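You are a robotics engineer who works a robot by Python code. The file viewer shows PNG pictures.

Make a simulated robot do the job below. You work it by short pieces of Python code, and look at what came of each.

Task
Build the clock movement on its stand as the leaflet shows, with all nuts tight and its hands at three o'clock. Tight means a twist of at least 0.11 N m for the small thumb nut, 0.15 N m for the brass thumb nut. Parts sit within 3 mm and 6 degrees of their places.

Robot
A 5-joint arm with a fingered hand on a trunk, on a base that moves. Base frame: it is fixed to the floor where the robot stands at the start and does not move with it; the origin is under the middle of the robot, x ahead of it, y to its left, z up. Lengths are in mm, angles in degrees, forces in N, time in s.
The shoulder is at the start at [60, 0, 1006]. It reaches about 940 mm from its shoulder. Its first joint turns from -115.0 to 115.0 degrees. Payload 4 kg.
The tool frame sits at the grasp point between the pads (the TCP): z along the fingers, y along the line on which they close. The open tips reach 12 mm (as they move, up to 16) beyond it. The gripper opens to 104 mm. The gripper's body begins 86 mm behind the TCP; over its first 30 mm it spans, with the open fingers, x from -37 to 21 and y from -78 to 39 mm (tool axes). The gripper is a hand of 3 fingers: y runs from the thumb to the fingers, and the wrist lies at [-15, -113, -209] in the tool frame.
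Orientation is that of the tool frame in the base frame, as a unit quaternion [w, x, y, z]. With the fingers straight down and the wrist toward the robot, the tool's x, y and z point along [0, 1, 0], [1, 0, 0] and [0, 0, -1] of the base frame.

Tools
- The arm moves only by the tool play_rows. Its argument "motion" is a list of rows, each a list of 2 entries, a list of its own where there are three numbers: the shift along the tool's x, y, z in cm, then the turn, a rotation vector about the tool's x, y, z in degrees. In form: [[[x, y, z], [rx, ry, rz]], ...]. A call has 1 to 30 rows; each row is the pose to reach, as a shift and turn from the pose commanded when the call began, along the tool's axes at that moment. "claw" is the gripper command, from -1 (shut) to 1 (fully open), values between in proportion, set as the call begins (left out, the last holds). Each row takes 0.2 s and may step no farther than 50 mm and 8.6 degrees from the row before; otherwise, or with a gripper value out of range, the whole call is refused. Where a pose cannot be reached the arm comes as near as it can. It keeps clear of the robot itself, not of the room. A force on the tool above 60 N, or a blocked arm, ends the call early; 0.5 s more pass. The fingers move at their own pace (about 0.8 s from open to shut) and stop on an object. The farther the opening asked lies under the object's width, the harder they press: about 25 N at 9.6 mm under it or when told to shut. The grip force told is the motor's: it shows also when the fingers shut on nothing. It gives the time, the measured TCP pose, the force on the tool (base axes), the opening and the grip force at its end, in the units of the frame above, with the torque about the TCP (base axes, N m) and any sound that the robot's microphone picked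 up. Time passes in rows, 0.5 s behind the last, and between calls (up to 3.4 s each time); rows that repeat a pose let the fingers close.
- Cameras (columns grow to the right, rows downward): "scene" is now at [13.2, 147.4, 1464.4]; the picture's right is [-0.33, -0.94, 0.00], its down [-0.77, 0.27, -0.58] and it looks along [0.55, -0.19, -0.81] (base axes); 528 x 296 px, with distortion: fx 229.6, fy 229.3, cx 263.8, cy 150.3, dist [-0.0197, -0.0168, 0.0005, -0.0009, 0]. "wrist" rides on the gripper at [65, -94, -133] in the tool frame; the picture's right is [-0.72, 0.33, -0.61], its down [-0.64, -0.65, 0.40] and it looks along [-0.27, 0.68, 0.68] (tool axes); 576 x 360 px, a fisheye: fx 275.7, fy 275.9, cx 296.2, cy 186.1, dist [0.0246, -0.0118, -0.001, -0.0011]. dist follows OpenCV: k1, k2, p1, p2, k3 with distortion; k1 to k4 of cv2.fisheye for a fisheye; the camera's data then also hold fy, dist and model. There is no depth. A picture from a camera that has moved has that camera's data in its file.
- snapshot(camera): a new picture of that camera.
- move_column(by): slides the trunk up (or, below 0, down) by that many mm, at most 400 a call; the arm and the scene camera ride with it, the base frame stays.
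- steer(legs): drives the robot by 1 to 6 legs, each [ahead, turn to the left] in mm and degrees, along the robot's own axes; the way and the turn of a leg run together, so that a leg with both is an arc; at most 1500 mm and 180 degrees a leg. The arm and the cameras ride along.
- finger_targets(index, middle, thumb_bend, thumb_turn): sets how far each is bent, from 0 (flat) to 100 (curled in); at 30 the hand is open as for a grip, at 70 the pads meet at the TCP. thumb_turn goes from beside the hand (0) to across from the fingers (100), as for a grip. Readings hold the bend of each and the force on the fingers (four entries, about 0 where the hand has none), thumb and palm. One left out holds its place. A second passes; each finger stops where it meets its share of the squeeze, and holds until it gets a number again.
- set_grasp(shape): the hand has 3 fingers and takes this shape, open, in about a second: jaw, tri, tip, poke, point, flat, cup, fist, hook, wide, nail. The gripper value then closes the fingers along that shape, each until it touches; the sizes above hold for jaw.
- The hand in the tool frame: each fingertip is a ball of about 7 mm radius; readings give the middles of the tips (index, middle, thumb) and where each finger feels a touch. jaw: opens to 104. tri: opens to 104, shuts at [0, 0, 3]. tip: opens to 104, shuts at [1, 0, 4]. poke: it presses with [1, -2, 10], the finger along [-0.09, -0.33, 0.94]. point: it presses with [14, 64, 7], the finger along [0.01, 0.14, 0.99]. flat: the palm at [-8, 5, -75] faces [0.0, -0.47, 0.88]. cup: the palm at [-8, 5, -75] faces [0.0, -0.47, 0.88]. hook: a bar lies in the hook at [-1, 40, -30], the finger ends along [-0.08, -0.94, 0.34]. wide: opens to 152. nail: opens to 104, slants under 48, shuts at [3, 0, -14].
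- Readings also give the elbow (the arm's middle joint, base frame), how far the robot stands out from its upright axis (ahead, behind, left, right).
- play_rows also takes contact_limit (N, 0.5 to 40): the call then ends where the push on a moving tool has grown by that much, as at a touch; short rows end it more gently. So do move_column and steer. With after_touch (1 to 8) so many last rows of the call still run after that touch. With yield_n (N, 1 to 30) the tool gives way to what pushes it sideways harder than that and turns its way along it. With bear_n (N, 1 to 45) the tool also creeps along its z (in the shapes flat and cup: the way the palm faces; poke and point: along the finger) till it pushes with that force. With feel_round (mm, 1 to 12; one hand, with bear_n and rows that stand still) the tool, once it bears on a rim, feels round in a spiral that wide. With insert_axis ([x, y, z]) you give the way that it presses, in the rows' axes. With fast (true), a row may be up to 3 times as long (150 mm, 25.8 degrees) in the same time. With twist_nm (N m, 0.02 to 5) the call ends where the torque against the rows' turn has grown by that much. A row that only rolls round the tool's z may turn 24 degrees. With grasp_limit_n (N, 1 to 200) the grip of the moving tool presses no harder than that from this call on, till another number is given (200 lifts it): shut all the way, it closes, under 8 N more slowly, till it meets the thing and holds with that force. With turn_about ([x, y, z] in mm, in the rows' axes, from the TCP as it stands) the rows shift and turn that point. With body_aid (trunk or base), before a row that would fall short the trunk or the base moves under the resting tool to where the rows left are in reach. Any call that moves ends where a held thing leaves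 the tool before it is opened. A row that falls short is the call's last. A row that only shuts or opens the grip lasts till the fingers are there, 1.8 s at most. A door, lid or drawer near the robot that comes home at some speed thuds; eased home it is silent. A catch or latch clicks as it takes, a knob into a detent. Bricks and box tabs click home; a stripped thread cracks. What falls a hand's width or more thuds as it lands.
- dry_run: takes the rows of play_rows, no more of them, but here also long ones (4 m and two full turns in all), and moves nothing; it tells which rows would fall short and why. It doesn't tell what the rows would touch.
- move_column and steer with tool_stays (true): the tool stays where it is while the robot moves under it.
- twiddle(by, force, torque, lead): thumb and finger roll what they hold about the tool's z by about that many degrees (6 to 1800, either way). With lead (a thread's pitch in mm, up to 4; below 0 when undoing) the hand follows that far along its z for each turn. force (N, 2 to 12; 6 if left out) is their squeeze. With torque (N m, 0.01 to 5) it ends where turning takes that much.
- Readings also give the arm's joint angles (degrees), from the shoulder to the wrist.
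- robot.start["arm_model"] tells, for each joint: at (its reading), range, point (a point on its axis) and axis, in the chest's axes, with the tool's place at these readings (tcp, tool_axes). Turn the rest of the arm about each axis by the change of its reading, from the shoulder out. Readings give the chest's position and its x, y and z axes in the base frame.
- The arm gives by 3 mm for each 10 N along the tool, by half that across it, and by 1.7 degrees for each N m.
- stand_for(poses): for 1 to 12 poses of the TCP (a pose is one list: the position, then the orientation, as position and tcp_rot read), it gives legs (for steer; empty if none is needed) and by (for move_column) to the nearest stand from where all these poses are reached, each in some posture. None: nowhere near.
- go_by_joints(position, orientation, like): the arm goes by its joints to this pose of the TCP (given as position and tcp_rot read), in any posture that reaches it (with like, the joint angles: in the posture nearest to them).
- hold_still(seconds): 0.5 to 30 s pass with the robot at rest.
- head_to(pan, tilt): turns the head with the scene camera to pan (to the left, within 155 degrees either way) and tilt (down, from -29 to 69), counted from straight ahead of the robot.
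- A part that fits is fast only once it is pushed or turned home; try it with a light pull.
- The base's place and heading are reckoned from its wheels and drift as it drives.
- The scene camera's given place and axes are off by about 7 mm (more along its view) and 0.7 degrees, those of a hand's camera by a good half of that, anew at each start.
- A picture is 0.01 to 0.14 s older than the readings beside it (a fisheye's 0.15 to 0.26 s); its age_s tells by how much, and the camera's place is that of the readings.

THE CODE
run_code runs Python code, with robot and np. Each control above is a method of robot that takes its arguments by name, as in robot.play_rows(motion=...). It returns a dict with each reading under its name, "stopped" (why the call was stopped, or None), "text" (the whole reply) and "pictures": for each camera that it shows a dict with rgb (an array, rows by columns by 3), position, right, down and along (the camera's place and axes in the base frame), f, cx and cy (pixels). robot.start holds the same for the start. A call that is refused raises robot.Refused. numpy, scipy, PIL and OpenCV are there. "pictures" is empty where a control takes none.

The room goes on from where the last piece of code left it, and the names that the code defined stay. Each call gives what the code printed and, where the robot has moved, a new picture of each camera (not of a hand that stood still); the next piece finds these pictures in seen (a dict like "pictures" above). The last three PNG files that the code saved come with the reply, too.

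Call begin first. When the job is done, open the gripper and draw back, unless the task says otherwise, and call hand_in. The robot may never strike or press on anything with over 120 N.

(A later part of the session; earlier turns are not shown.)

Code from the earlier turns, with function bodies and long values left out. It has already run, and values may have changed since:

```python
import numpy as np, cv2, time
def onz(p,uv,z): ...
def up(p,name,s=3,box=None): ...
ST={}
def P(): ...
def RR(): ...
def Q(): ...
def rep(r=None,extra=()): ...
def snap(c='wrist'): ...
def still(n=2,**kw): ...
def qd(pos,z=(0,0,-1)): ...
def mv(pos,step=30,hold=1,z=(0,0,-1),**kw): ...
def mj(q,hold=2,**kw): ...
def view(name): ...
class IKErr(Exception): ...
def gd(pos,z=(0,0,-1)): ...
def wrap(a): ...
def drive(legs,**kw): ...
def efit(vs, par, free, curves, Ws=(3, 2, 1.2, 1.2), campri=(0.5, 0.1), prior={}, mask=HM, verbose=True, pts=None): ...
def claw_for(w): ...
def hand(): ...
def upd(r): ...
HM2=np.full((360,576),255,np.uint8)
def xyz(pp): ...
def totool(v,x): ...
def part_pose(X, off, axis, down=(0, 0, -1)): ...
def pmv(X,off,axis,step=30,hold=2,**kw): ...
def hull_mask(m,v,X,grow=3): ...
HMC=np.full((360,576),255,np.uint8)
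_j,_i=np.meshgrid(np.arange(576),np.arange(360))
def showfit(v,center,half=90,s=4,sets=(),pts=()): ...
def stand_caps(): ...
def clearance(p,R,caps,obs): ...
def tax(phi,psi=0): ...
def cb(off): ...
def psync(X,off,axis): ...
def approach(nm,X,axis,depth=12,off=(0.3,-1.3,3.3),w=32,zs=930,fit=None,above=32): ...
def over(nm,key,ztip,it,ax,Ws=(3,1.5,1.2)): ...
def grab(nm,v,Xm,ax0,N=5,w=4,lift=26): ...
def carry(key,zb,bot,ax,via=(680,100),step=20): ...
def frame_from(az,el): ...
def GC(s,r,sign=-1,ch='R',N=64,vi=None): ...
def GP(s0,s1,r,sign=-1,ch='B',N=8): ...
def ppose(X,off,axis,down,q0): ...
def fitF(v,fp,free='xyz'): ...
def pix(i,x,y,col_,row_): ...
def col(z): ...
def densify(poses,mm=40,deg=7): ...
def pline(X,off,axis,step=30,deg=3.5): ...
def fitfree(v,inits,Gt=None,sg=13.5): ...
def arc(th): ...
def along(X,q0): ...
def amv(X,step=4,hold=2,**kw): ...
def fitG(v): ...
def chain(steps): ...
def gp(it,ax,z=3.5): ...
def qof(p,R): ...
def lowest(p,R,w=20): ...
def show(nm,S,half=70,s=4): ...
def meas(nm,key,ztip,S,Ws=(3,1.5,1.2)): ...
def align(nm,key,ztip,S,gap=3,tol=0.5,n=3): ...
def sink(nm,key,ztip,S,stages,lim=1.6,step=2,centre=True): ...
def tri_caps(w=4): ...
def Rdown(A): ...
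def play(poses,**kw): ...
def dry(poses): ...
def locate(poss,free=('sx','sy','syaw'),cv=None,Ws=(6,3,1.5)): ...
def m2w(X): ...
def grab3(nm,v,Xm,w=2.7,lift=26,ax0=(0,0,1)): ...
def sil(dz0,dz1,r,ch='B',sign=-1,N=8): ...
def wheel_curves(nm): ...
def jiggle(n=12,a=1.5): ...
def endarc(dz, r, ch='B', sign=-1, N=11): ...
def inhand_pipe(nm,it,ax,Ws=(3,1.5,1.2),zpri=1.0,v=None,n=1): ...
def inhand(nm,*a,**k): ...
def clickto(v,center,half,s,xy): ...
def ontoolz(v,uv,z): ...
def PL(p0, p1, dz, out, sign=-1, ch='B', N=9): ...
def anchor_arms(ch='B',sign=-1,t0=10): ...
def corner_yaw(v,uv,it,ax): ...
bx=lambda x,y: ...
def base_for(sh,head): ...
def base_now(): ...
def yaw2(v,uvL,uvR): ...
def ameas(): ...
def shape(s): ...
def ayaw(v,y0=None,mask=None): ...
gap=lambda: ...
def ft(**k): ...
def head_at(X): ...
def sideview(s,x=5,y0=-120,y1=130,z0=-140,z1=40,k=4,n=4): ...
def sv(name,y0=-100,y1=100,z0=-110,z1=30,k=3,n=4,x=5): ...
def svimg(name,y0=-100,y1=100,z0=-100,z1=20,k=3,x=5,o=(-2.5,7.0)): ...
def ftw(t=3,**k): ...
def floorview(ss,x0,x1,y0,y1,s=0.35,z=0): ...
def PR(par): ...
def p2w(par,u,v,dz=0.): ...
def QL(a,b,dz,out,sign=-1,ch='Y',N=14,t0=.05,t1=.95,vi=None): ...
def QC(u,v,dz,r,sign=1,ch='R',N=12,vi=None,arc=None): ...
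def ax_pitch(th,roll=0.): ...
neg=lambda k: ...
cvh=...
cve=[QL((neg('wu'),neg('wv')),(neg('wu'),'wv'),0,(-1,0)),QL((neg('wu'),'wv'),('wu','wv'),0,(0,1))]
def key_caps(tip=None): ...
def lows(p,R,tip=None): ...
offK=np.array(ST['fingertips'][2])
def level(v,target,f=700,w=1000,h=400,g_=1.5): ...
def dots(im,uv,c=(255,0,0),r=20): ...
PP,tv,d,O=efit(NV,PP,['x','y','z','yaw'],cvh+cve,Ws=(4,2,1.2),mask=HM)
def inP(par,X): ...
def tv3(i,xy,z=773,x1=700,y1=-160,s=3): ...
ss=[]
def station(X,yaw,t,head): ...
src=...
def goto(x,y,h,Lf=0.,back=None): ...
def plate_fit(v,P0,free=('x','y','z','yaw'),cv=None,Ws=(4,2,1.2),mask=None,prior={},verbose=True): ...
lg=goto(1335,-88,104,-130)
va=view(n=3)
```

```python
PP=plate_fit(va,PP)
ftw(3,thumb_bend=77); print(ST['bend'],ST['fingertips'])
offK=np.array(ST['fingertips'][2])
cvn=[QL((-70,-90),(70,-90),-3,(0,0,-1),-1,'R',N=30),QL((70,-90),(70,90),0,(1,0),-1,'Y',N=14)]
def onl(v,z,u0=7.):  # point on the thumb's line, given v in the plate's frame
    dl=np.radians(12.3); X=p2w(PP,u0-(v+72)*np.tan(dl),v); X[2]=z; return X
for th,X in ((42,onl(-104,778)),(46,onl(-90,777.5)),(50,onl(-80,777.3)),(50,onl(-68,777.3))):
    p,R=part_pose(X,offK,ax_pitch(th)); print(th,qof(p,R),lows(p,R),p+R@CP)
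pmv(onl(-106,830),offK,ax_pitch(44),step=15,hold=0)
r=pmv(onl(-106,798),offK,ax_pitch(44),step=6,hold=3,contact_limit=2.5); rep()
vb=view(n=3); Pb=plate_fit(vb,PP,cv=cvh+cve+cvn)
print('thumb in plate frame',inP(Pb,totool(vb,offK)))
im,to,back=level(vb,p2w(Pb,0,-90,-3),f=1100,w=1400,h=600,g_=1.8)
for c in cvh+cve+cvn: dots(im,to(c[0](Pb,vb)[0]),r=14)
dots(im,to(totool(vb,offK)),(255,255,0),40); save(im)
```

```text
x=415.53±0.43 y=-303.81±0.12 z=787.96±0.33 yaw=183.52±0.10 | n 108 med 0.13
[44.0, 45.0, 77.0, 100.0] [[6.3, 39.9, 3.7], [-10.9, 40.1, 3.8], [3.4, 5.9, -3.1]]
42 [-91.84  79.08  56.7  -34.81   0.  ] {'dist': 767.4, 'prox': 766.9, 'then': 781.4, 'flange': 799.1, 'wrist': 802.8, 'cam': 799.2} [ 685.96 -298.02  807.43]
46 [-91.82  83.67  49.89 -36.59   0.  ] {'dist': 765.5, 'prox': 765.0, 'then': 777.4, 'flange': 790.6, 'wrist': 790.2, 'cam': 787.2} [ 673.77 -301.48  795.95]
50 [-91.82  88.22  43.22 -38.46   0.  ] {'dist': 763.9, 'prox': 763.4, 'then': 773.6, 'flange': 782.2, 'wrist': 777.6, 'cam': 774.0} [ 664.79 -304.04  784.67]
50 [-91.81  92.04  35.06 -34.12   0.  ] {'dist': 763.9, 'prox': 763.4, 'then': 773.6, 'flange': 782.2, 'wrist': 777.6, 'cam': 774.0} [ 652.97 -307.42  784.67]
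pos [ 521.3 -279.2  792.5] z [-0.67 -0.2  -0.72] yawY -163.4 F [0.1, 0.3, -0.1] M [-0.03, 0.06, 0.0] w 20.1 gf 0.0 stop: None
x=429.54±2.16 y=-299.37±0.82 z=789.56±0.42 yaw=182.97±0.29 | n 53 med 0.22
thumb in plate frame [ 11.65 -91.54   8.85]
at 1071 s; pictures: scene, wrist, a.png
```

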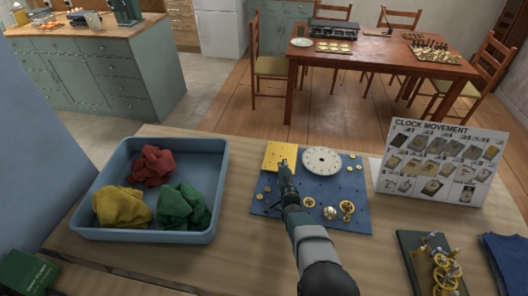

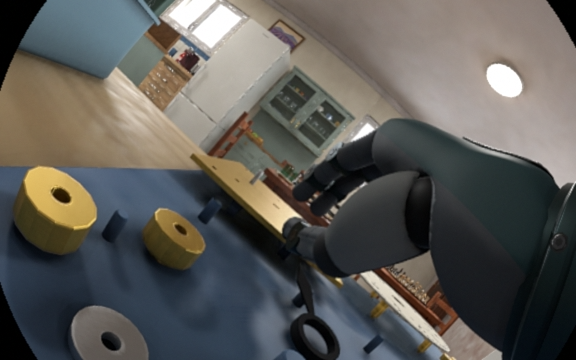

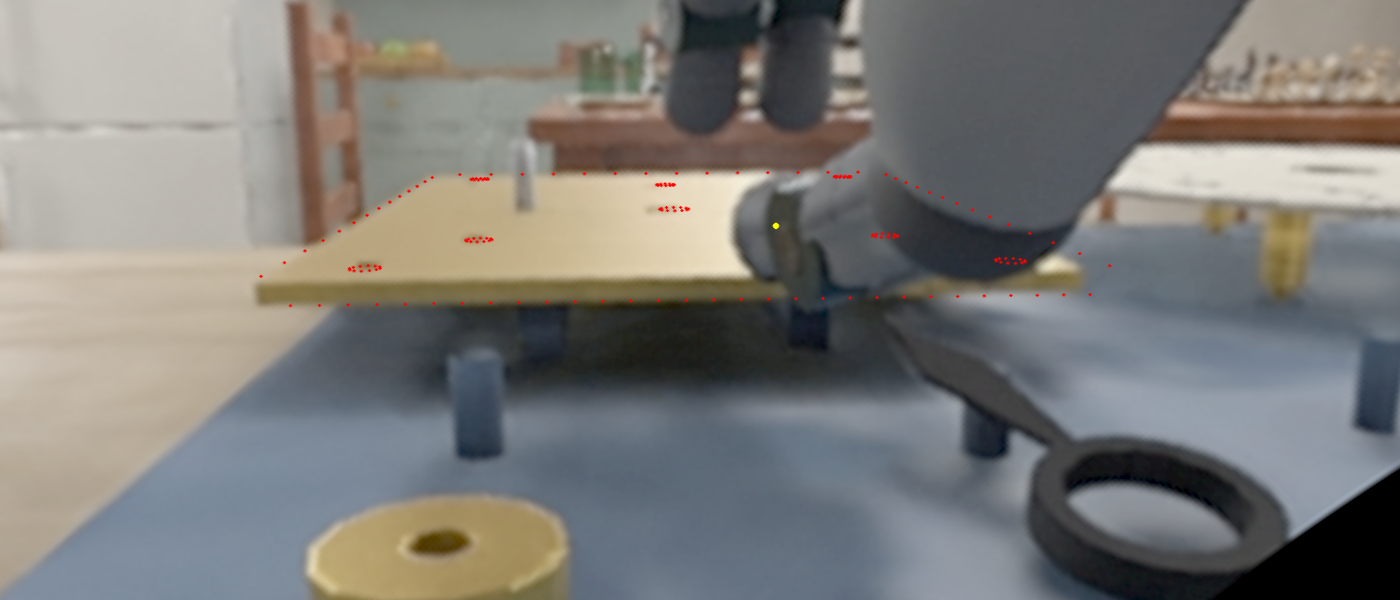

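```python
def lowfit(v,P0,verbose=True,cv=None):
    m=HM2.copy(); hull_mask(m,v,[totool(v,np.array(a)+d) for a in (ST['fingertips'][2],(2,-12,-17),(5,-22,-48),(8,-20,-85)) for d in np.r_[np.eye(3),-np.eye(3)]*12],3)
    for t in ST['fingertips'][:2]: hull_mask(m,v,[totool(v,np.array(a)+d) for a in (t,(t[0],25,-35)) for d in np.r_[np.eye(3),-np.eye(3)]*9],3)
    m[HMC==0]&=np.where(_j[HMC==0]<360,255,0).astype(np.uint8); v['mask']=m
    return plate_fit(v,P0,cv=cv or [cvn[0],cve[0],cve[1]]+CVV,Ws=(2.5,1.5,1.2),mask=m,prior={'x':.7,'y':.7,'z':1.5,'yaw':.1},verbose=verbose)
CVV=[]
Pb=lowfit(vb,PP)
print('thumb in plate frame',inP(Pb,totool(vb,offK)))
im,to,back=level(vb,p2w(Pb,0,-90,-3),f=1100,w=1400,h=600,g_=1.8)
for c in cvh+cve+cvn: dots(im,to(c[0](Pb,vb)[0]),r=14)
dots(im,to(p2w(Pb,[-70,70,-70,70],-90,[0,0,-3,-3])),(0,255,0),30)
dots(im,to(totool(vb,offK)),(255,255,0),40); save(im)
```

```text
x=416.20±0.65 y=-304.62±0.39 z=786.80±0.16 yaw=183.51±0.10 | n 39 med 0.14
thumb in plate frame [  15.2  -105.28   11.61]
at 1071 s; pictures: a.png
```

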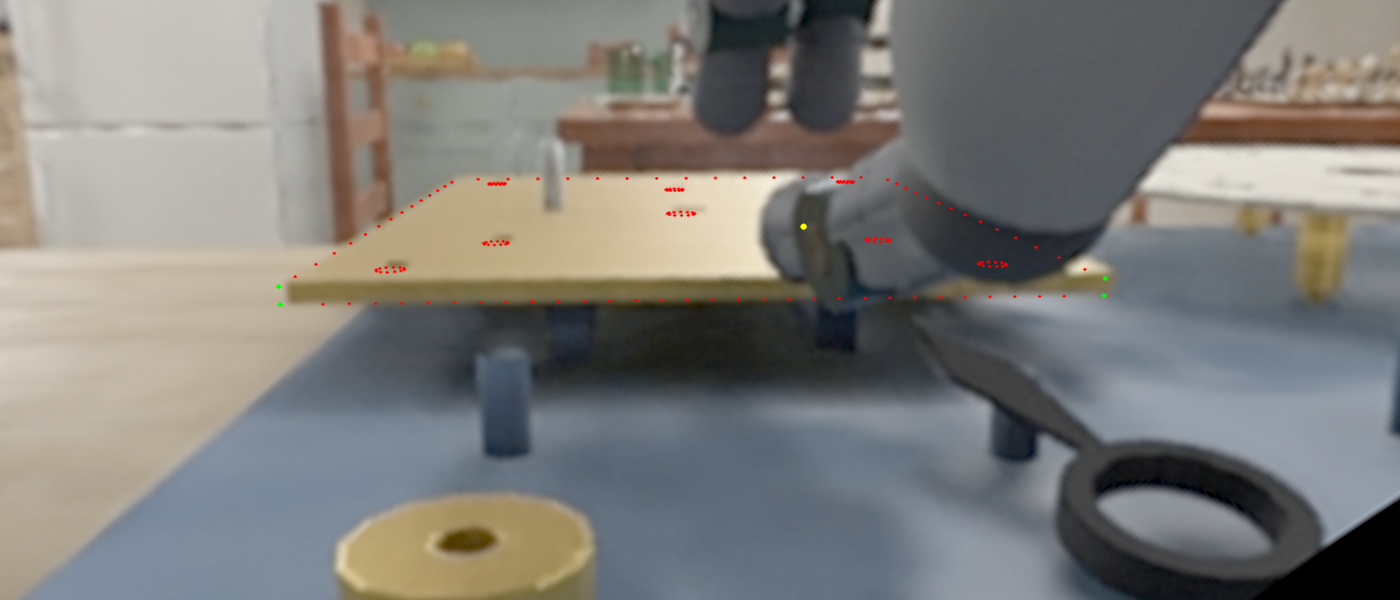

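```python
PP.update(x=415.8,y=-303.6,z=787.5,yaw=183.5)
TH=41
r=pmv(onl(-103,782,5),offK,ax_pitch(TH),step=3,hold=2,contact_limit=2.5); rep(); hand()
for z in (780,779,778,777,776,775):
    r=pmv(onl(-103,z,5),offK,ax_pitch(TH),step=3,hold=2,contact_limit=2.5); print(z,(P()+RR()@offK),ST['finger forces'],ST.get('touch'))
    if ST['finger forces'][4]>0.35 or r['stopped']: break
def lowshow(Pq=None,tg=None,f=1100,w=1400,h=600,n=2):
    v=view(n=n); Pq=PP if Pq is None else Pq
    im,to,back=level(v,totool(v,offK) if tg is None else tg,f=f,w=w,h=h,g_=1.8)
    dots(im,to(p2w(Pq,[-70,70,-70,70],-90,[0,0,-3,-3])),(0,255,0),30); dots(im,to(p2w(Pq,[-70,70],90)),(0,255,0),30)
    for t in ST['fingertips']: dots(im,to(totool(v,t)),(255,255,0),30)
    return v,im
v,im=lowshow(); save(im)
```

```text
pos [ 519.4 -281.1  776.5] z [-0.63 -0.19 -0.75] yawY -163.6 F [0.4, -0.4, 1.3] M [-0.01, -0.01, 0.02] w 20.1 gf 0.1 stop: None
  w 20.1 gf 0.1 ff [0.0, 0.0, 0.0, 0.0, 0.0, 0.0] tips [[6.3, 39.9, 3.7], [-10.9, 40.1, 3.8], [3.4, 5.9, -3.1]] touch None
780 [ 517.66 -285.34  779.82] [0.0, 0.1, 0.1, 0.0, 0.1, 0.0] None
779 [ 517.56 -285.24  777.02] [0.0, 0.0, 0.1, 0.0, 0.0, 0.0] None
778 [ 517.56 -285.24  776.92] [0.1, 0.1, 0.1, 0.1, 0.1, 0.0] None
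777 [ 518.36 -284.93  777.62] [0.3, 0.1, 0.0, 0.1, 0.0, 0.0] None
776 [ 517.56 -284.24  777.12] [0.8, 0.4, 0.1, 0.0, 0.6, 0.1] [[5.2, 34.7, 8.8], [-11.0, 35.6, 9.4], [5.9, -1.1, 1.1]]
at 1077 s; pictures: scene, wrist, a.png
```

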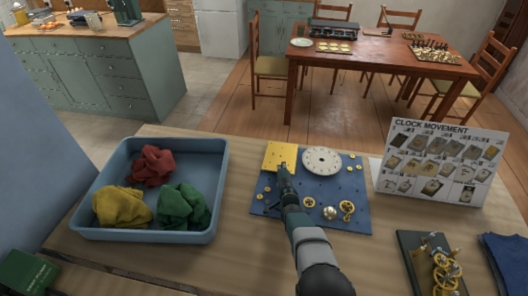

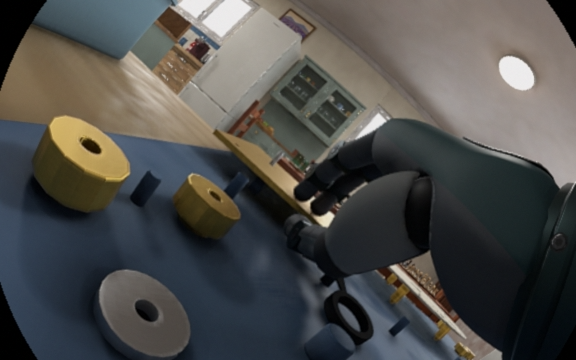

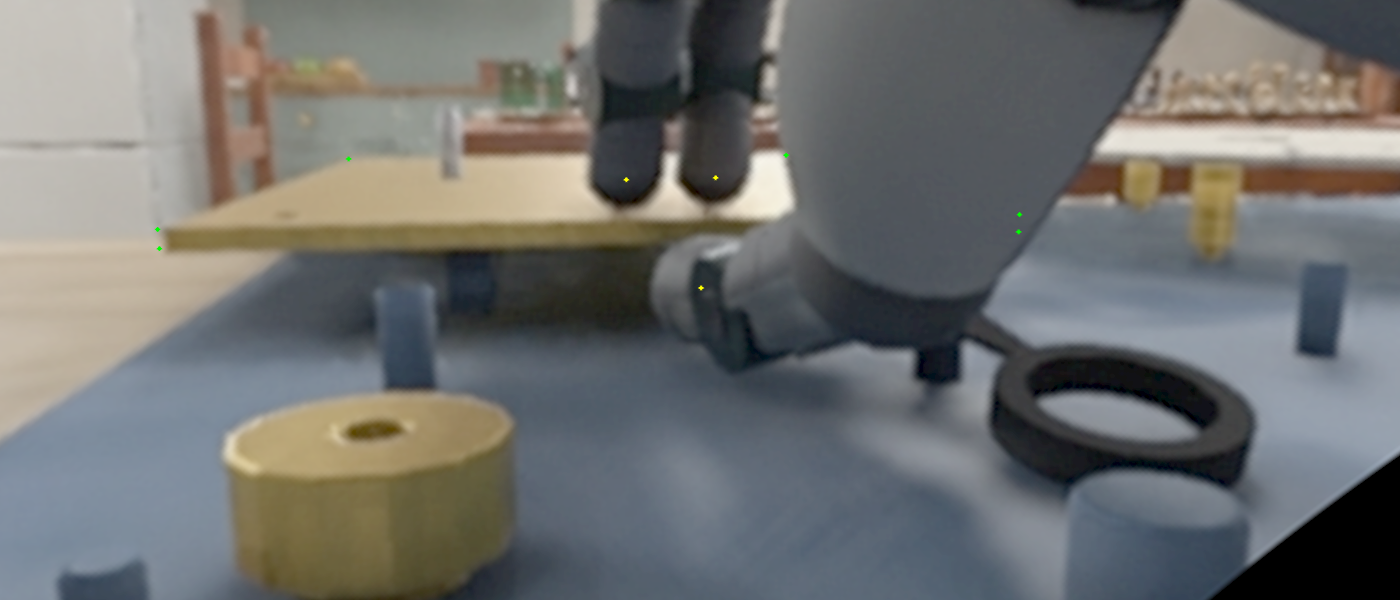

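```python
ftw(2.5,index=28,middle=28); hand()
offK=np.array(ST['fingertips'][2]); ims=[]
for vv in (-98,-95,-92,-89):
    r=pmv(onl(vv,776.6,5),offK,ax_pitch(TH),step=1.5,hold=2,contact_limit=3); print(vv,inP(PP,P()+RR()@offK),ST['finger forces'],ST.get('touch'),ST['fingertips'][2])
    v,im=lowshow(h=300); ims.append(im)
    if r['stopped'] or ST['finger forces'][4]>2: break
save(np.vstack(ims))
```

```text
w 37.0 gf 0.1 ff [0.0, 0.0, 0.0, 0.0, 0.4, 0.0] tips [[6.7, 58.6, 3.1], [-10.8, 61.7, 2.7], [2.8, 7.4, -4.2]] touch [None, None, [6.5, 0.6, 0.4]]
-98 [  9.95 -98.08 -10.07] [0.0, 0.0, 0.1, 0.0, 3.0, 0.0] [None, None, [1.3, -15.6, -11.8]] [2.9, 6.8, -4.9]
at 1083 s; pictures: scene, wrist, a.png
```

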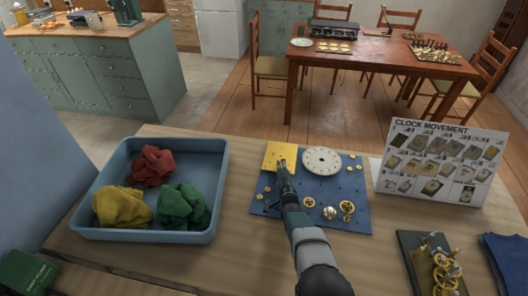

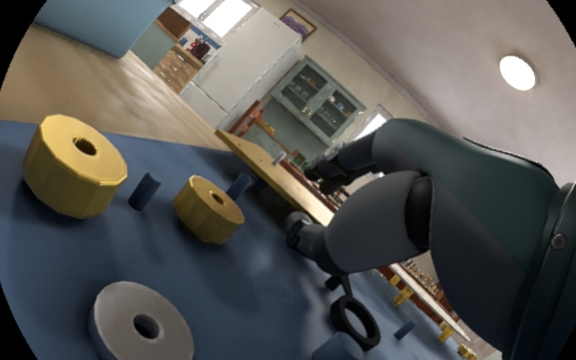

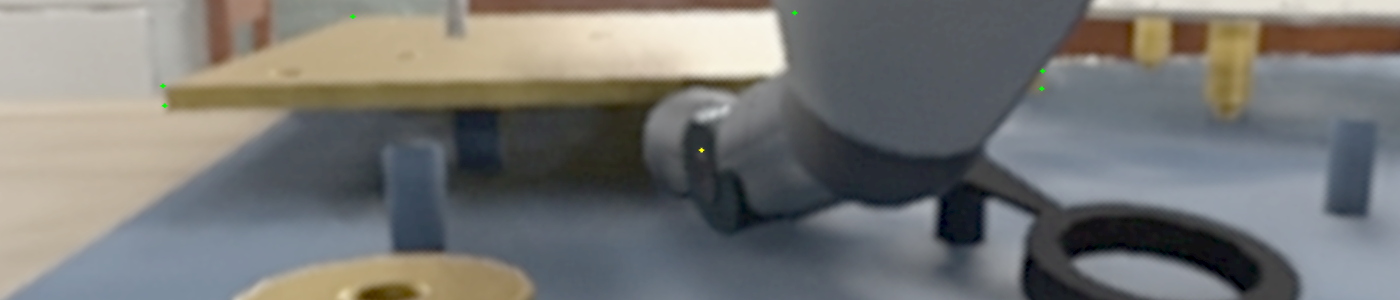

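```python
offK=np.array(ST['fingertips'][2]); TH=36; ims=[]
r=pmv(onl(-99,777.3,5),offK,ax_pitch(TH),step=1.5,hold=2,contact_limit=3); hand()
zz=777.0
for vv in (-96,-94,-92,-90):
    r=pmv(onl(vv,zz,5),offK,ax_pitch(TH),step=1.0,hold=2,contact_limit=3); print(vv,inP(PP,P()+RR()@offK),ST['finger forces'],ST.get('touch'),ST['fingertips'][2])
    v,im=lowshow(h=300); ims.append(im)
    if r['stopped'] or ST['finger forces'][4]>3: break
save(np.vstack(ims))
```

```text
w 38.8 gf 0.3 ff [0.1, 0.0, 0.0, 0.1, 0.5, 0.0] tips [[6.0, 60.7, 1.6], [-10.8, 61.7, 2.7], [3.1, 7.5, -3.5]] touch [None, None, [6.8, 0.4, 1.1]]
-96 [ 10.5  -96.33  -8.94] [0.0, 0.0, 0.0, 0.0, 0.8, 0.1] [None, None, [6.2, -0.7, 0.7]] [2.6, 6.2, -5.1]
-94 [  9.53 -94.47  -9.24] [0.0, 0.1, 0.1, 0.0, 2.8, 0.0] [None, None, [2.6, 2.8, -0.2]] [1.0, 6.8, -4.5]
-92 [ 10.3  -93.11 -10.14] [0.0, 0.0, 0.1, 0.0, 2.7, 0.0] [None, None, [2.3, 12.6, -7.1]] [1.7, 8.1, -6.4]
  extra: {'stopped in row 3': "the force on the tool changed by as much as was asked; the commanded pose now lies on the row's line, as far a"}
-90 [  9.4  -91.35 -10.24] [0.0, 0.1, 0.0, 0.0, 1.5, 0.0] [None, None, [7.8, 14.5, -6.8]] [8.8, 8.8, -5.3]
at 1090 s; pictures: scene, wrist, a.png
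```

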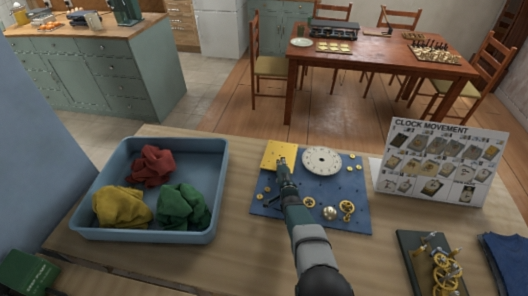

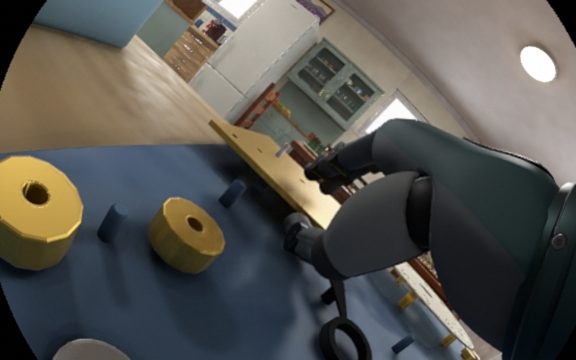

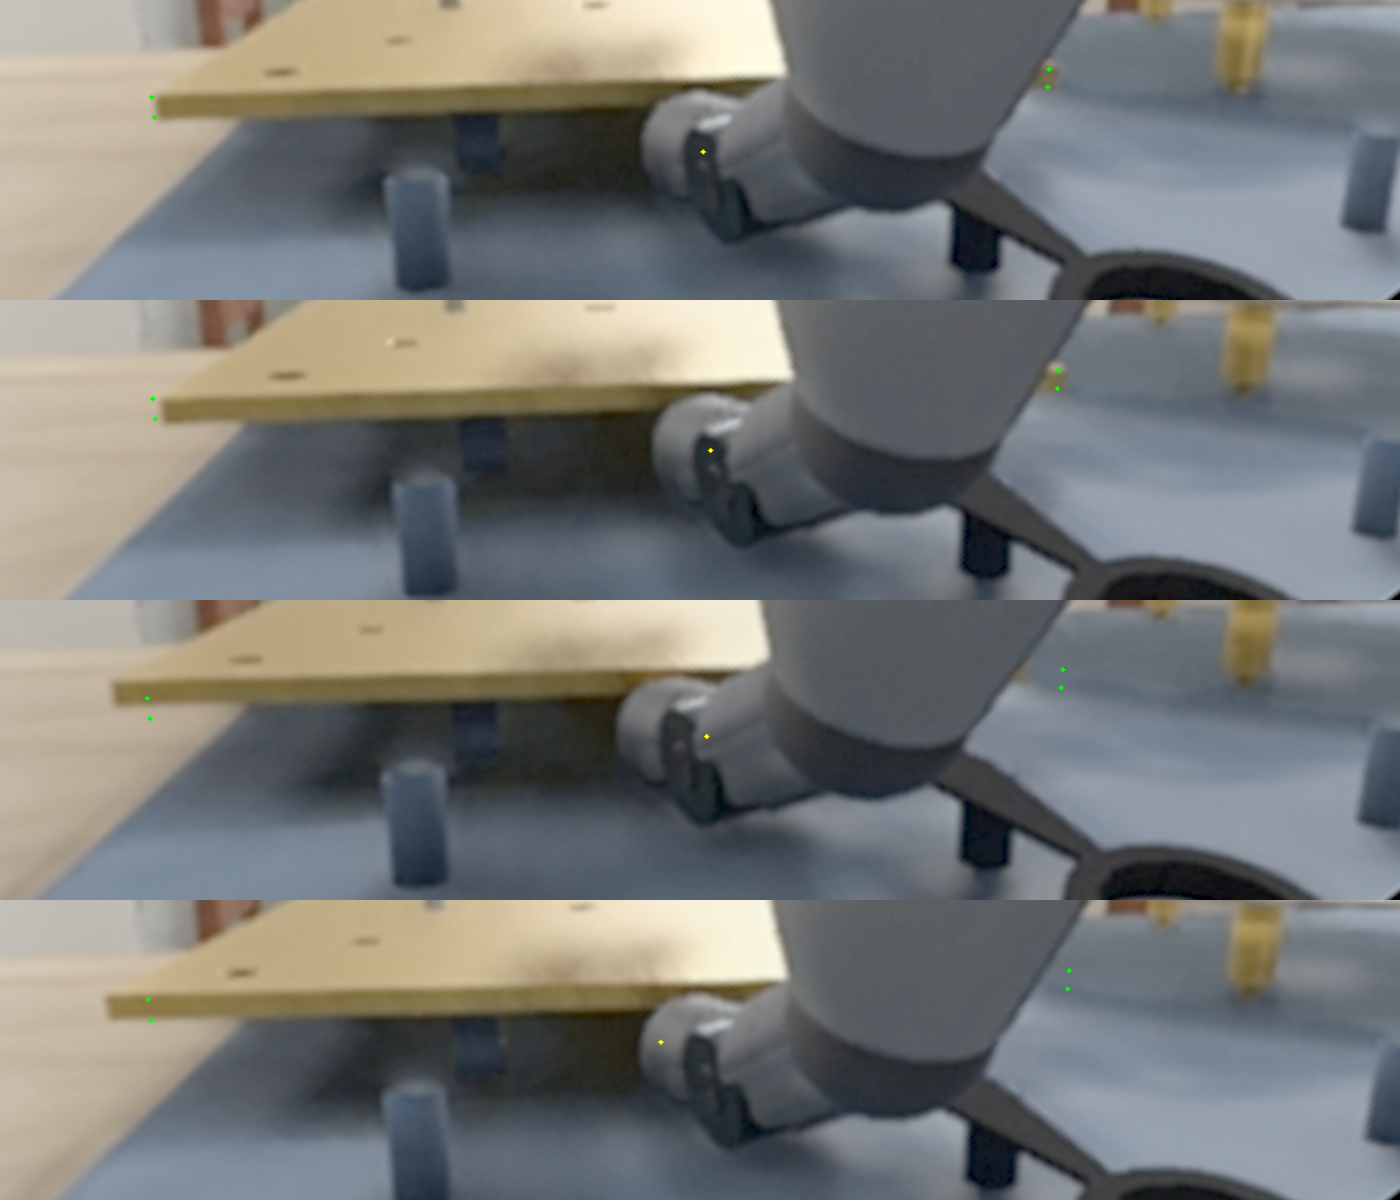

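```python
for k in range(5):
    upd(robot.hold_still(seconds=0.5)); print(ST['bend'],ST['fingertips'][2],ST['finger forces'],ST.get('touch'),ST['mean force'])
r=pmv(onl(-101,779,5),offK,ax_pitch(TH),step=2,hold=2)
for k in range(3):
    upd(robot.hold_still(seconds=0.5)); print(ST['bend'],ST['fingertips'][2],ST['finger forces'],ST.get('touch'),ST['mean force'])
r=pmv(onl(-104,800,5),offK,ax_pitch(TH),step=5,hold=0)
r=pmv(onl(-130,880,5),offK,ax_pitch(25),step=15,hold=3)
va=view(n=3); P1=dict(PP); P1['y']-=5; P1['x']-=1
P1=plate_fit(va,P1,Ws=(7,4,2,1.2)); print(inP(PP,xyz(P1)))
save(showfit(va,xyz(PP),110,4,[(P1,cvh+cve,(255,0,0))]))
```

```text
[28.0, 28.0, 79.0, 100.0] [0.8, 9.0, -5.2] [0.0, 0.0, 0.0, 0.0, 2.3, 0.0] [None, None, [1.1, 9.4, -4.6]] [1.29, 0.11, -0.95]
[28.0, 28.0, 79.0, 100.0] [3.3, 6.1, -4.0] [0.0, 0.0, 0.0, 0.0, 1.6, 0.0] [None, None, [5.9, -1.2, 0.9]] [-0.13, -0.09, 1.46]
[28.0, 28.0, 82.0, 96.0] [7.3, 8.5, -5.4] [0.0, 0.0, 0.1, 0.1, 0.5, 0.1] [None, None, [6.6, 16.8, -5.6]] [0.64, -0.04, -0.17]
[28.0, 28.0, 77.0, 100.0] [4.2, 6.5, -4.0] [0.0, 0.0, 0.1, 0.1, 3.3, 0.0] [None, None, [6.0, 0.2, 0.9]] [-0.39, 0.15, 1.93]
[28.0, 28.0, 79.0, 95.0] [13.5, 5.6, -4.7] [0.0, 0.1, 0.0, 0.0, 0.4, 0.1] [None, None, [17.2, 0.9, -0.4]] [0.34, 0.67, 2.86]
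[28.0, 28.0, 80.0, 100.0] [4.9, 6.2, -2.0] [0.1, 0.0, 0.0, 0.1, 0.3, 0.0] None [0.23, 0.16, 0.26]
[28.0, 28.0, 80.0, 100.0] [4.9, 6.2, -2.0] [0.1, 0.1, 0.0, 0.0, 0.3, 0.0] [None, None, [8.9, -1.2, 1.7]] [-0.03, -0.02, 0.66]
[28.0, 28.0, 75.0, 100.0] [4.3, 4.3, -2.6] [0.0, 0.0, 0.0, 0.1, 2.3, 0.1] [None, None, [7.9, -3.3, 2.5]] [-0.28, -0.03, 1.09]
x=410.58±0.47 y=-306.54±0.14 z=787.66±0.30 yaw=181.52±0.10 | n 94 med 0.11
[-2.62  5.39  0.16]
at 1100 s; pictures: scene, wrist, a.png
```

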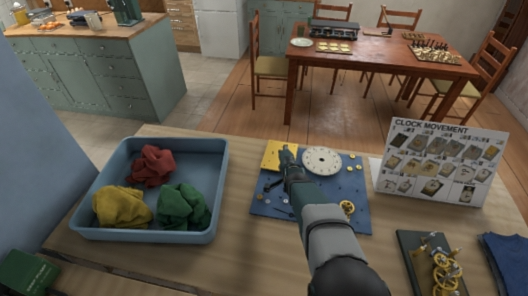

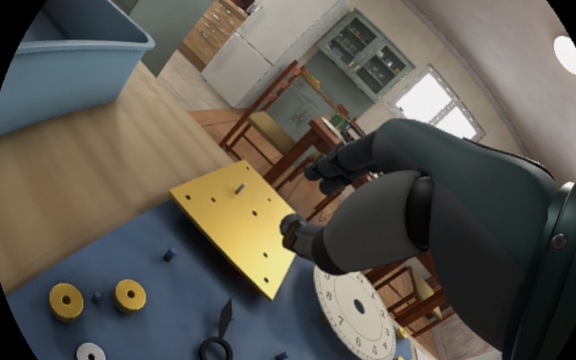

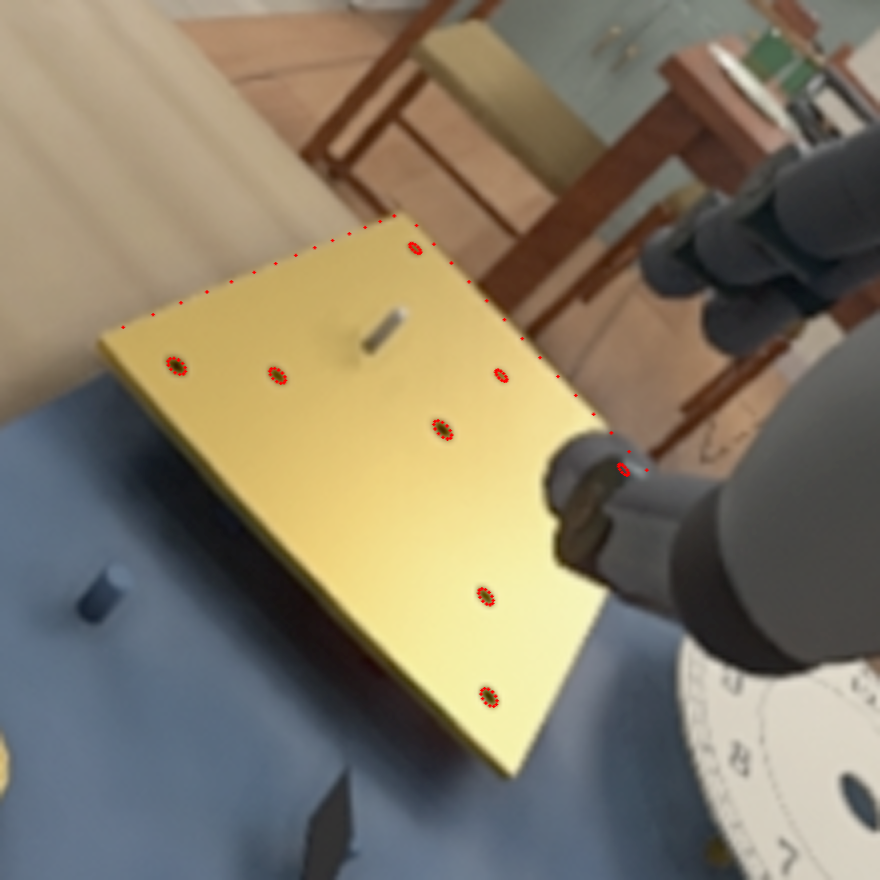

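```python
PP=dict(P1)
pmv([700,-220,1000],offK,ax_pitch(10),step=30,hold=0)
shape('jaw')
col(1200)
mj(np.array([-60,5,135,-5,0.]),hold=1); print(P())
drive([[60,0]]); drive([[0,45]])
mj(np.array([-5,5,135,-5,0.]),hold=1)
lg=goto(1162,-84,200,0); print(lg)
drive(lg[:2]); print(base_now())
upd(robot.head_to(pan=-60,tilt=69)); s1=dict(snap('scene')); upd(robot.head_to(pan=60,tilt=69)); s2=dict(snap('scene')); upd(robot.head_to(pan=0,tilt=55))
save(np.vstack([gain(up(s,None,2),1.5) for s in (s1,s2)]))
```

```text
w 103.6 gf 0.1 ff [0.1, 0.1, 0.0, 0.0, 0.1, 0.0] tips [[6.4, 57.7, 2.1], [-11.4, 58.9, 4.6], [0.4, -59.0, 2.1]] touch None
[ 868.6   82.5 1093.4]
base [1319.3, -25.0, 104.6] shoulder [1305.02   32.52 1198.  ]
base [1320.6, -26.5, 149.8] shoulder [1268.52    4.44 1198.  ]
[[0, np.float64(50.33836576109411)], [np.float64(168.65980552579796), 0], [0, np.float64(-0.18627190138681726)]]
base [1165.2, -82.6, -160.0] shoulder [1107.3  -103.13 1197.9 ]
(array([1163.6,  -82.4]), np.float64(-159.7873083233785))
at 1128 s; pictures: scene, wrist, a.png
```

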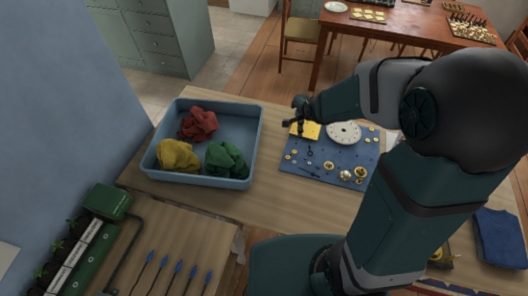

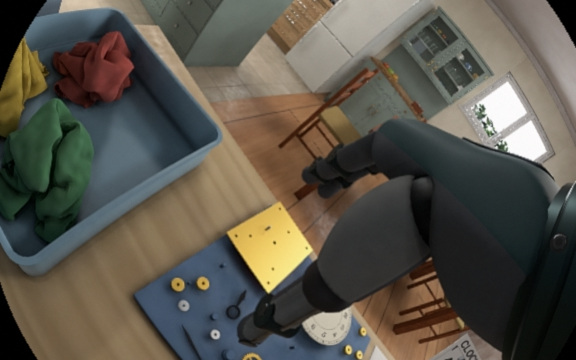

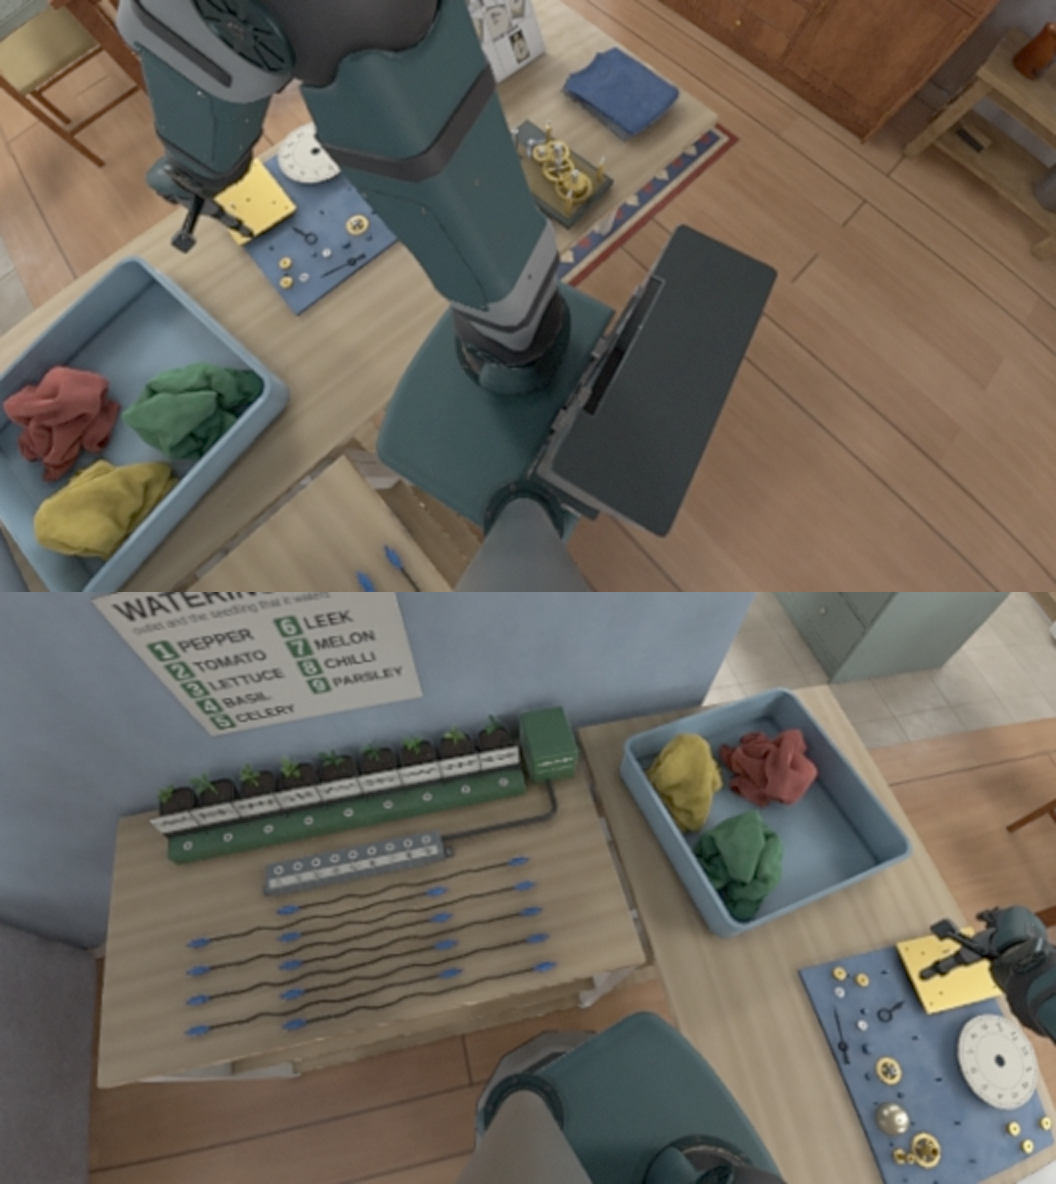

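```python
col(1040)
q,e=qd([520,-300,950]); mj(q,hold=0); gd([520,-300,950])
mv([470,-280,890],hold=3); va=view(n=3); P1=plate_fit(va,PP,Ws=(7,4,2,1.2)); 
mv([430,-270,880],hold=3); vb=view(n=3); P2=plate_fit(vb,P1,Ws=(4,2,1.2))
for k in('x','y','z','yaw'): PP[k]=(P1[k]+P2[k])/2
offS=np.array([0,-54,2.])
def hax(th,phi):
    # world-down in tool axes for pitch th and side tilt phi
    t,f=np.radians([th,phi]); return np.array([-np.sin(f)*np.cos(t),-np.sin(t),np.cos(f)*np.cos(t)])
for dv in(0,-15):
  for phi in(0,8,12,15):
    try:
        p,R=part_pose(p2w(PP,-32,-10+dv,9.5),offS,hax(-8.5,phi)); print(dv,phi,qof(p,R),'yaw',np.degrees(np.arctan2(R[1,1],R[0,1]))%360,[inP(PP,p+R@np.array(t))-[0,dv,0] for t in([6,53,3.5],[-11,53,4])])
    except IKErr as e: print(dv,phi,'no',e)
save(np.hstack([showfit(v,xyz(PP),110,3,[(Pq,cvh+cve,(255,0,0))]) for v,Pq in((va,P1),(vb,P2))]))
```

```text
x=409.66±0.18 y=-301.28±0.08 z=787.34±0.27 yaw=181.17±0.07 | n 106 med 0.11
x=410.54±0.13 y=-301.53±0.08 z=787.63±0.23 yaw=181.11±0.06 | n 107 med 0.15
0 0 [ 2.86 82.13 19.63 49.73  0.  ] yaw 197.35700809473053 [array([-67.25,  89.73,  -7.8 ]), array([-50.91,  94.4 ,  -8.29])]
0 8 [ 4.58 75.4  33.52 41.65 16.28] yaw 182.55390079988007 [array([-40.76,  95.54,  -6.96]), array([-23.99,  95.54,  -9.79])]
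0 12 [ 5.31 72.14 40.56 36.78 23.9 ] yaw 175.81090687338536 [array([-28.33,  95.91,  -6.53]), array([-11.93,  93.78, -10.51])]
0 15 [ 5.79 69.9  45.55 32.95 29.26] yaw 171.17624923977144 [array([-19.78,  95.31,  -6.21]), array([ -3.86,  91.78, -11.04])]
-15 0 [ 2.52 73.46 36.67 41.35  0.  ] yaw 197.69543855502184 [array([-67.84,  89.52,  -7.8 ]), array([-51.53,  94.29,  -8.29])]
-15 8 [ 4.28 70.19 43.82 36.57 16.28] yaw 182.85762311437264 [array([-41.32,  95.5 ,  -6.96]), array([-24.55,  95.58,  -9.79])]
-15 12 [ 5.02 67.9  48.97 32.61 23.9 ] yaw 176.09980505543385 [array([-28.86,  95.93,  -6.53]), array([-12.45,  93.88, -10.51])]
-15 15 [ 5.51 66.17 52.97 29.26 29.26] yaw 171.45544831445264 [array([-20.29,  95.37,  -6.21]), array([ -4.35,  91.92, -11.04])]
at 1136 s; pictures: scene, wrist, a.png
```

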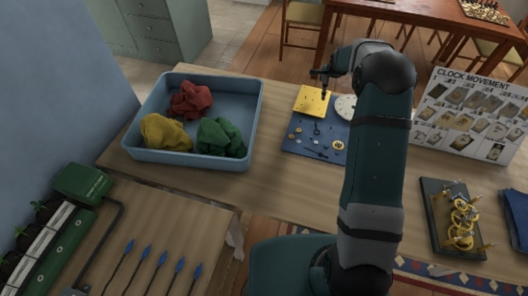

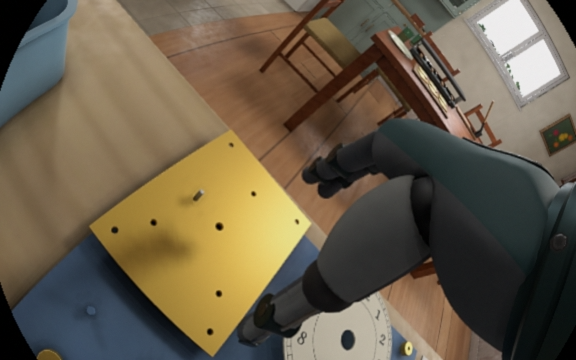

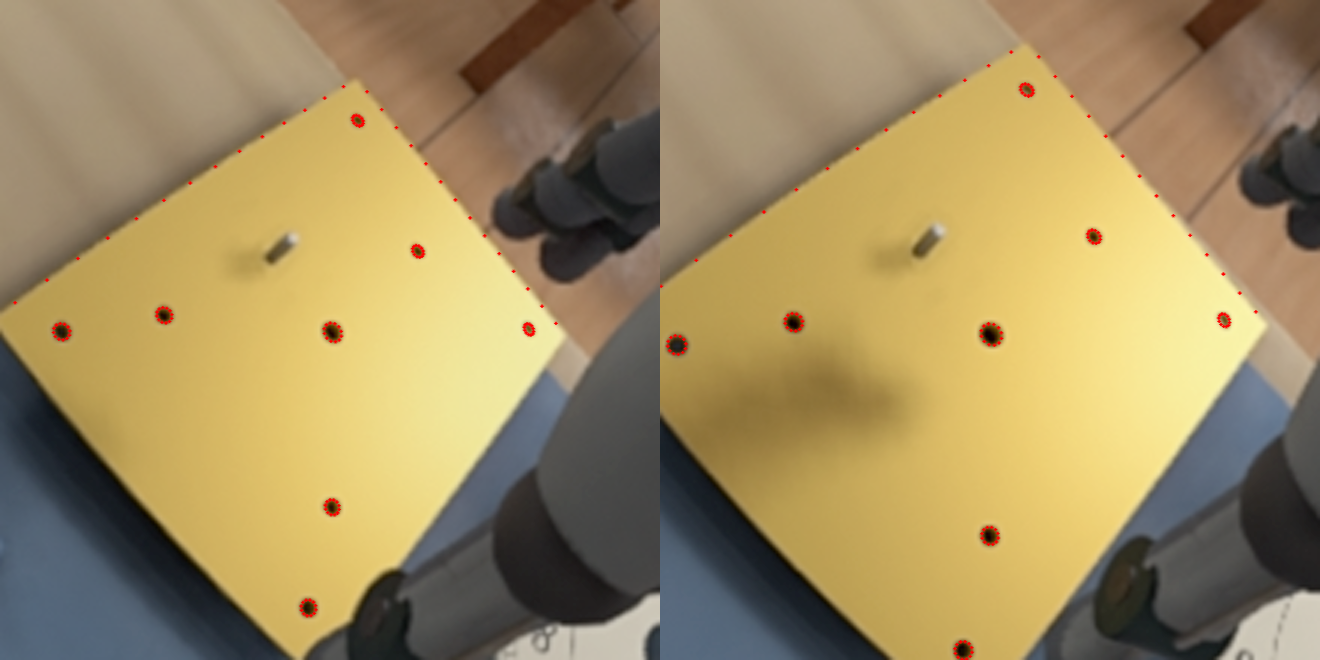

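```python
hand()
offS=np.array(ST['fingertips'][2]); AX=hax(-8.0,8.0)
def tipsP(v,Pq): return [inP(Pq,totool(v,t)).round(1) for t in ST['fingertips']]
pmv(p2w(PP,-32,-16.5,60),offS,AX,step=20,hold=0); psync(p2w(PP,-32,-16.5,60),offS,AX)
r=pmv(p2w(PP,-32,-16.5,36),offS,AX,step=6,hold=3,contact_limit=3); rep()
HMJ=np.full((360,576),255,np.uint8)
cv2.fillPoly(HMJ,[np.array([(298,160),(380,112),(576,112),(576,360),(232,360),(232,312),(295,255),(320,215),(298,190)])],0); HMJ[np.hypot(_j-296,_i-186)>292]=0
cvf=cvh+cve+[QL((-70,-90),(70,-90),-3,(0,0,-1),-1,'R',N=20),QL((70,-90),(70,90),0,(1,0),-1,'Y',N=14)]
v=view(n=2); Pq=plate_fit(v,PP,cv=cvh+cve,mask=HMJ); print(tipsP(v,Pq))
save(showfit(v,p2w(PP,-20,20),130,3,[(Pq,cvh+cve,(255,0,0))],[([totool(v,t) for t in ST['fingertips']],(255,255,0))]))
```

```text
w 103.2 gf 0.0 ff [0.0, 0.0, 0.0, 0.0, 0.0, 0.1] tips [[6.4, 57.7, 2.1], [-11.4, 58.9, 4.6], [0.1, -59.8, 1.4]] touch None
pos [ 367.9 -336.1  817.6] z [ 0.14 -0.13 -0.98] yawY -177.2 F [-0.3, 0.6, 0.8] M [0.0, 0.0, 0.02] w 103.2 gf 0.0 stop: None
x=410.17±0.19 y=-301.66±0.09 z=788.33±0.43 yaw=181.21±0.10 | n 28 med 0.18
[array([-41.6,  99.8,  19.6]), array([-24.3, 100.8,  14.5]), array([-32. , -16.4,  35.6])]
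at 1139 s; pictures: scene, wrist, a.png
```

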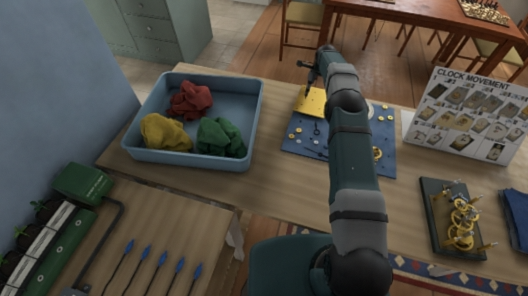

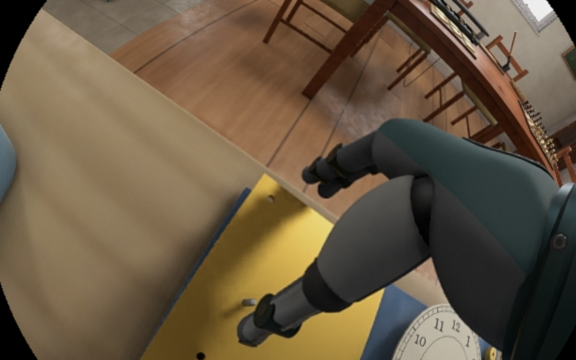

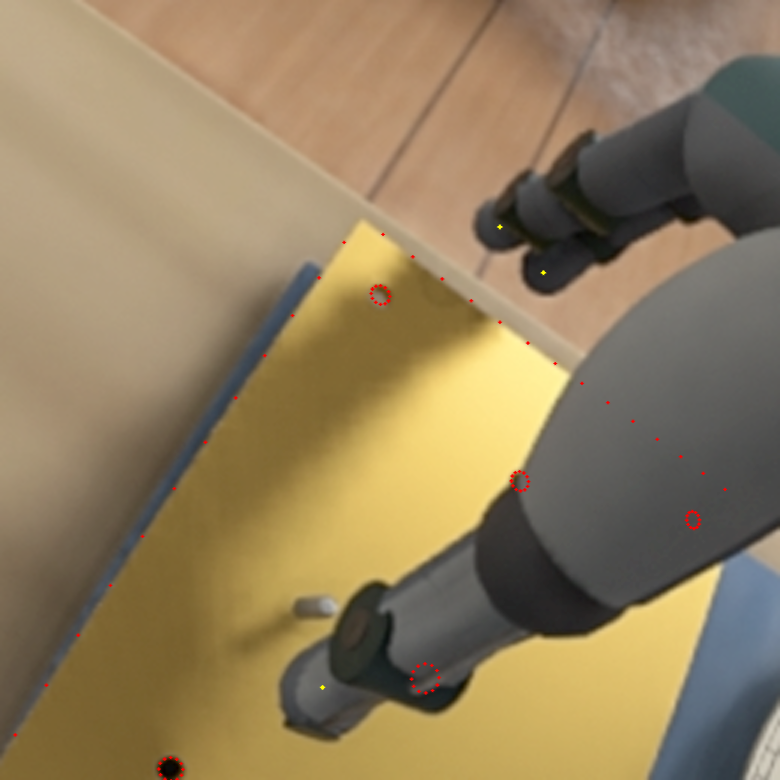

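```python
r=pmv(p2w(PP,-32,-16.5,11),offS,AX,step=4,hold=2,contact_limit=2.5); rep(); hand()
cvg=[cvh[i] for i in range(8)]+cve+[cvf[-1]]
v=view(n=2); Pq=plate_fit(v,PP,cv=cvg,mask=HMJ); print(tipsP(v,Pq)); ims=[showfit(v,p2w(PP,-20,20),130,2,[(Pq,cvg,(255,0,0))],[([totool(v,t) for t in ST['fingertips']],(255,255,0))])]
r=pmv(p2w(PP,-32,-15.5,11),offS,AX,step=4,hold=1)
for w in (96,92,88):
    still(5,claw=claw_for(w),grasp_limit_n=25); hand()
    v=view(n=2); Pq=plate_fit(v,PP,cv=cvg,mask=HMJ); print(tipsP(v,Pq)); ims.append(showfit(v,p2w(PP,-20,20),130,2,[(Pq,cvg,(255,0,0))],[([totool(v,t) for t in ST['fingertips']],(255,255,0))]))
    if max(ST['finger forces'])>9: break
save(np.hstack(ims[-3:]))
```

```text
pos [ 368.  -336.7  792.2] z [ 0.14 -0.13 -0.98] yawY -177.1 F [-0.2, 0.2, 0.6] M [0.0, -0.01, 0.01] w 103.2 gf 0.1 stop: None
  w 103.2 gf 0.1 ff [0.0, 0.0, 0.0, 0.0, 0.0, 0.0] tips [[6.4, 57.7, 2.1], [-11.4, 58.9, 4.6], [0.1, -59.8, 1.4]] touch None
x=408.80±2.29 y=-301.70±0.16 z=787.39±3.31 yaw=181.31±0.12 | n 19 med 0.10
[array([-41.7,  98.4,  -4.6]), array([-24.5,  99.4,  -9.7]), array([-32.2, -17.8,  11.3])]
  w 94.8 gf 0.0 ff [1.0, 0.0, 0.0, 0.0, 0.2, 0.0] tips [[5.5, 55.4, 4.4], [-11.5, 55.3, 4.1], [0.0, -56.3, 2.9]] touch [[6.1, 47.4, -0.4], None, None]
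x=409.36±2.16 y=-301.57±0.16 z=788.40±3.16 yaw=181.29±0.12 | n 20 med 0.07
[array([-41.3,  97.7,  -8.1]), array([-24.4,  97.8, -10.1]), array([-32.6, -12.7,   7.9])]
  w 93.0 gf 1.4 ff [0.6, 0.5, 0.0, 0.0, 2.1, 0.1] tips [[5.5, 55.4, 4.4], [-10.3, 52.8, 4.4], [0.5, -53.6, 3.6]] touch [[6.1, 47.1, 0.6], [-10.3, 47.6, 0.9], [1.2, -45.6, -4.2]]
x=408.67±2.30 y=-301.45±0.17 z=788.09±3.38 yaw=181.25±0.12 | n 18 med 0.12
[array([-41.4,  96.7,  -7.3]), array([-25.7,  94.3,  -9.1]), array([-33.3, -11.1,   7.8])]
  w 90.8 gf 9.6 ff [7.1, 3.4, 0.0, 0.0, 9.9, 0.0] tips [[6.3, 53.6, 4.1], [-10.5, 52.0, 3.8], [-0.1, -52.9, 2.6]] touch [[6.6, 48.1, -1.7], [-10.8, 47.5, 1.5], [0.8, -46.3, -4.9]]
x=409.64±1.91 y=-300.90±0.15 z=788.25±2.79 yaw=181.15±0.12 | n 21 med 0.10
[array([-41.7,  95.8,  -7.3]), array([-24.9,  94.5,  -9.1]), array([-32.1,  -9.4,   7.8])]
at 1147 s; pictures: scene, wrist, a.png
```

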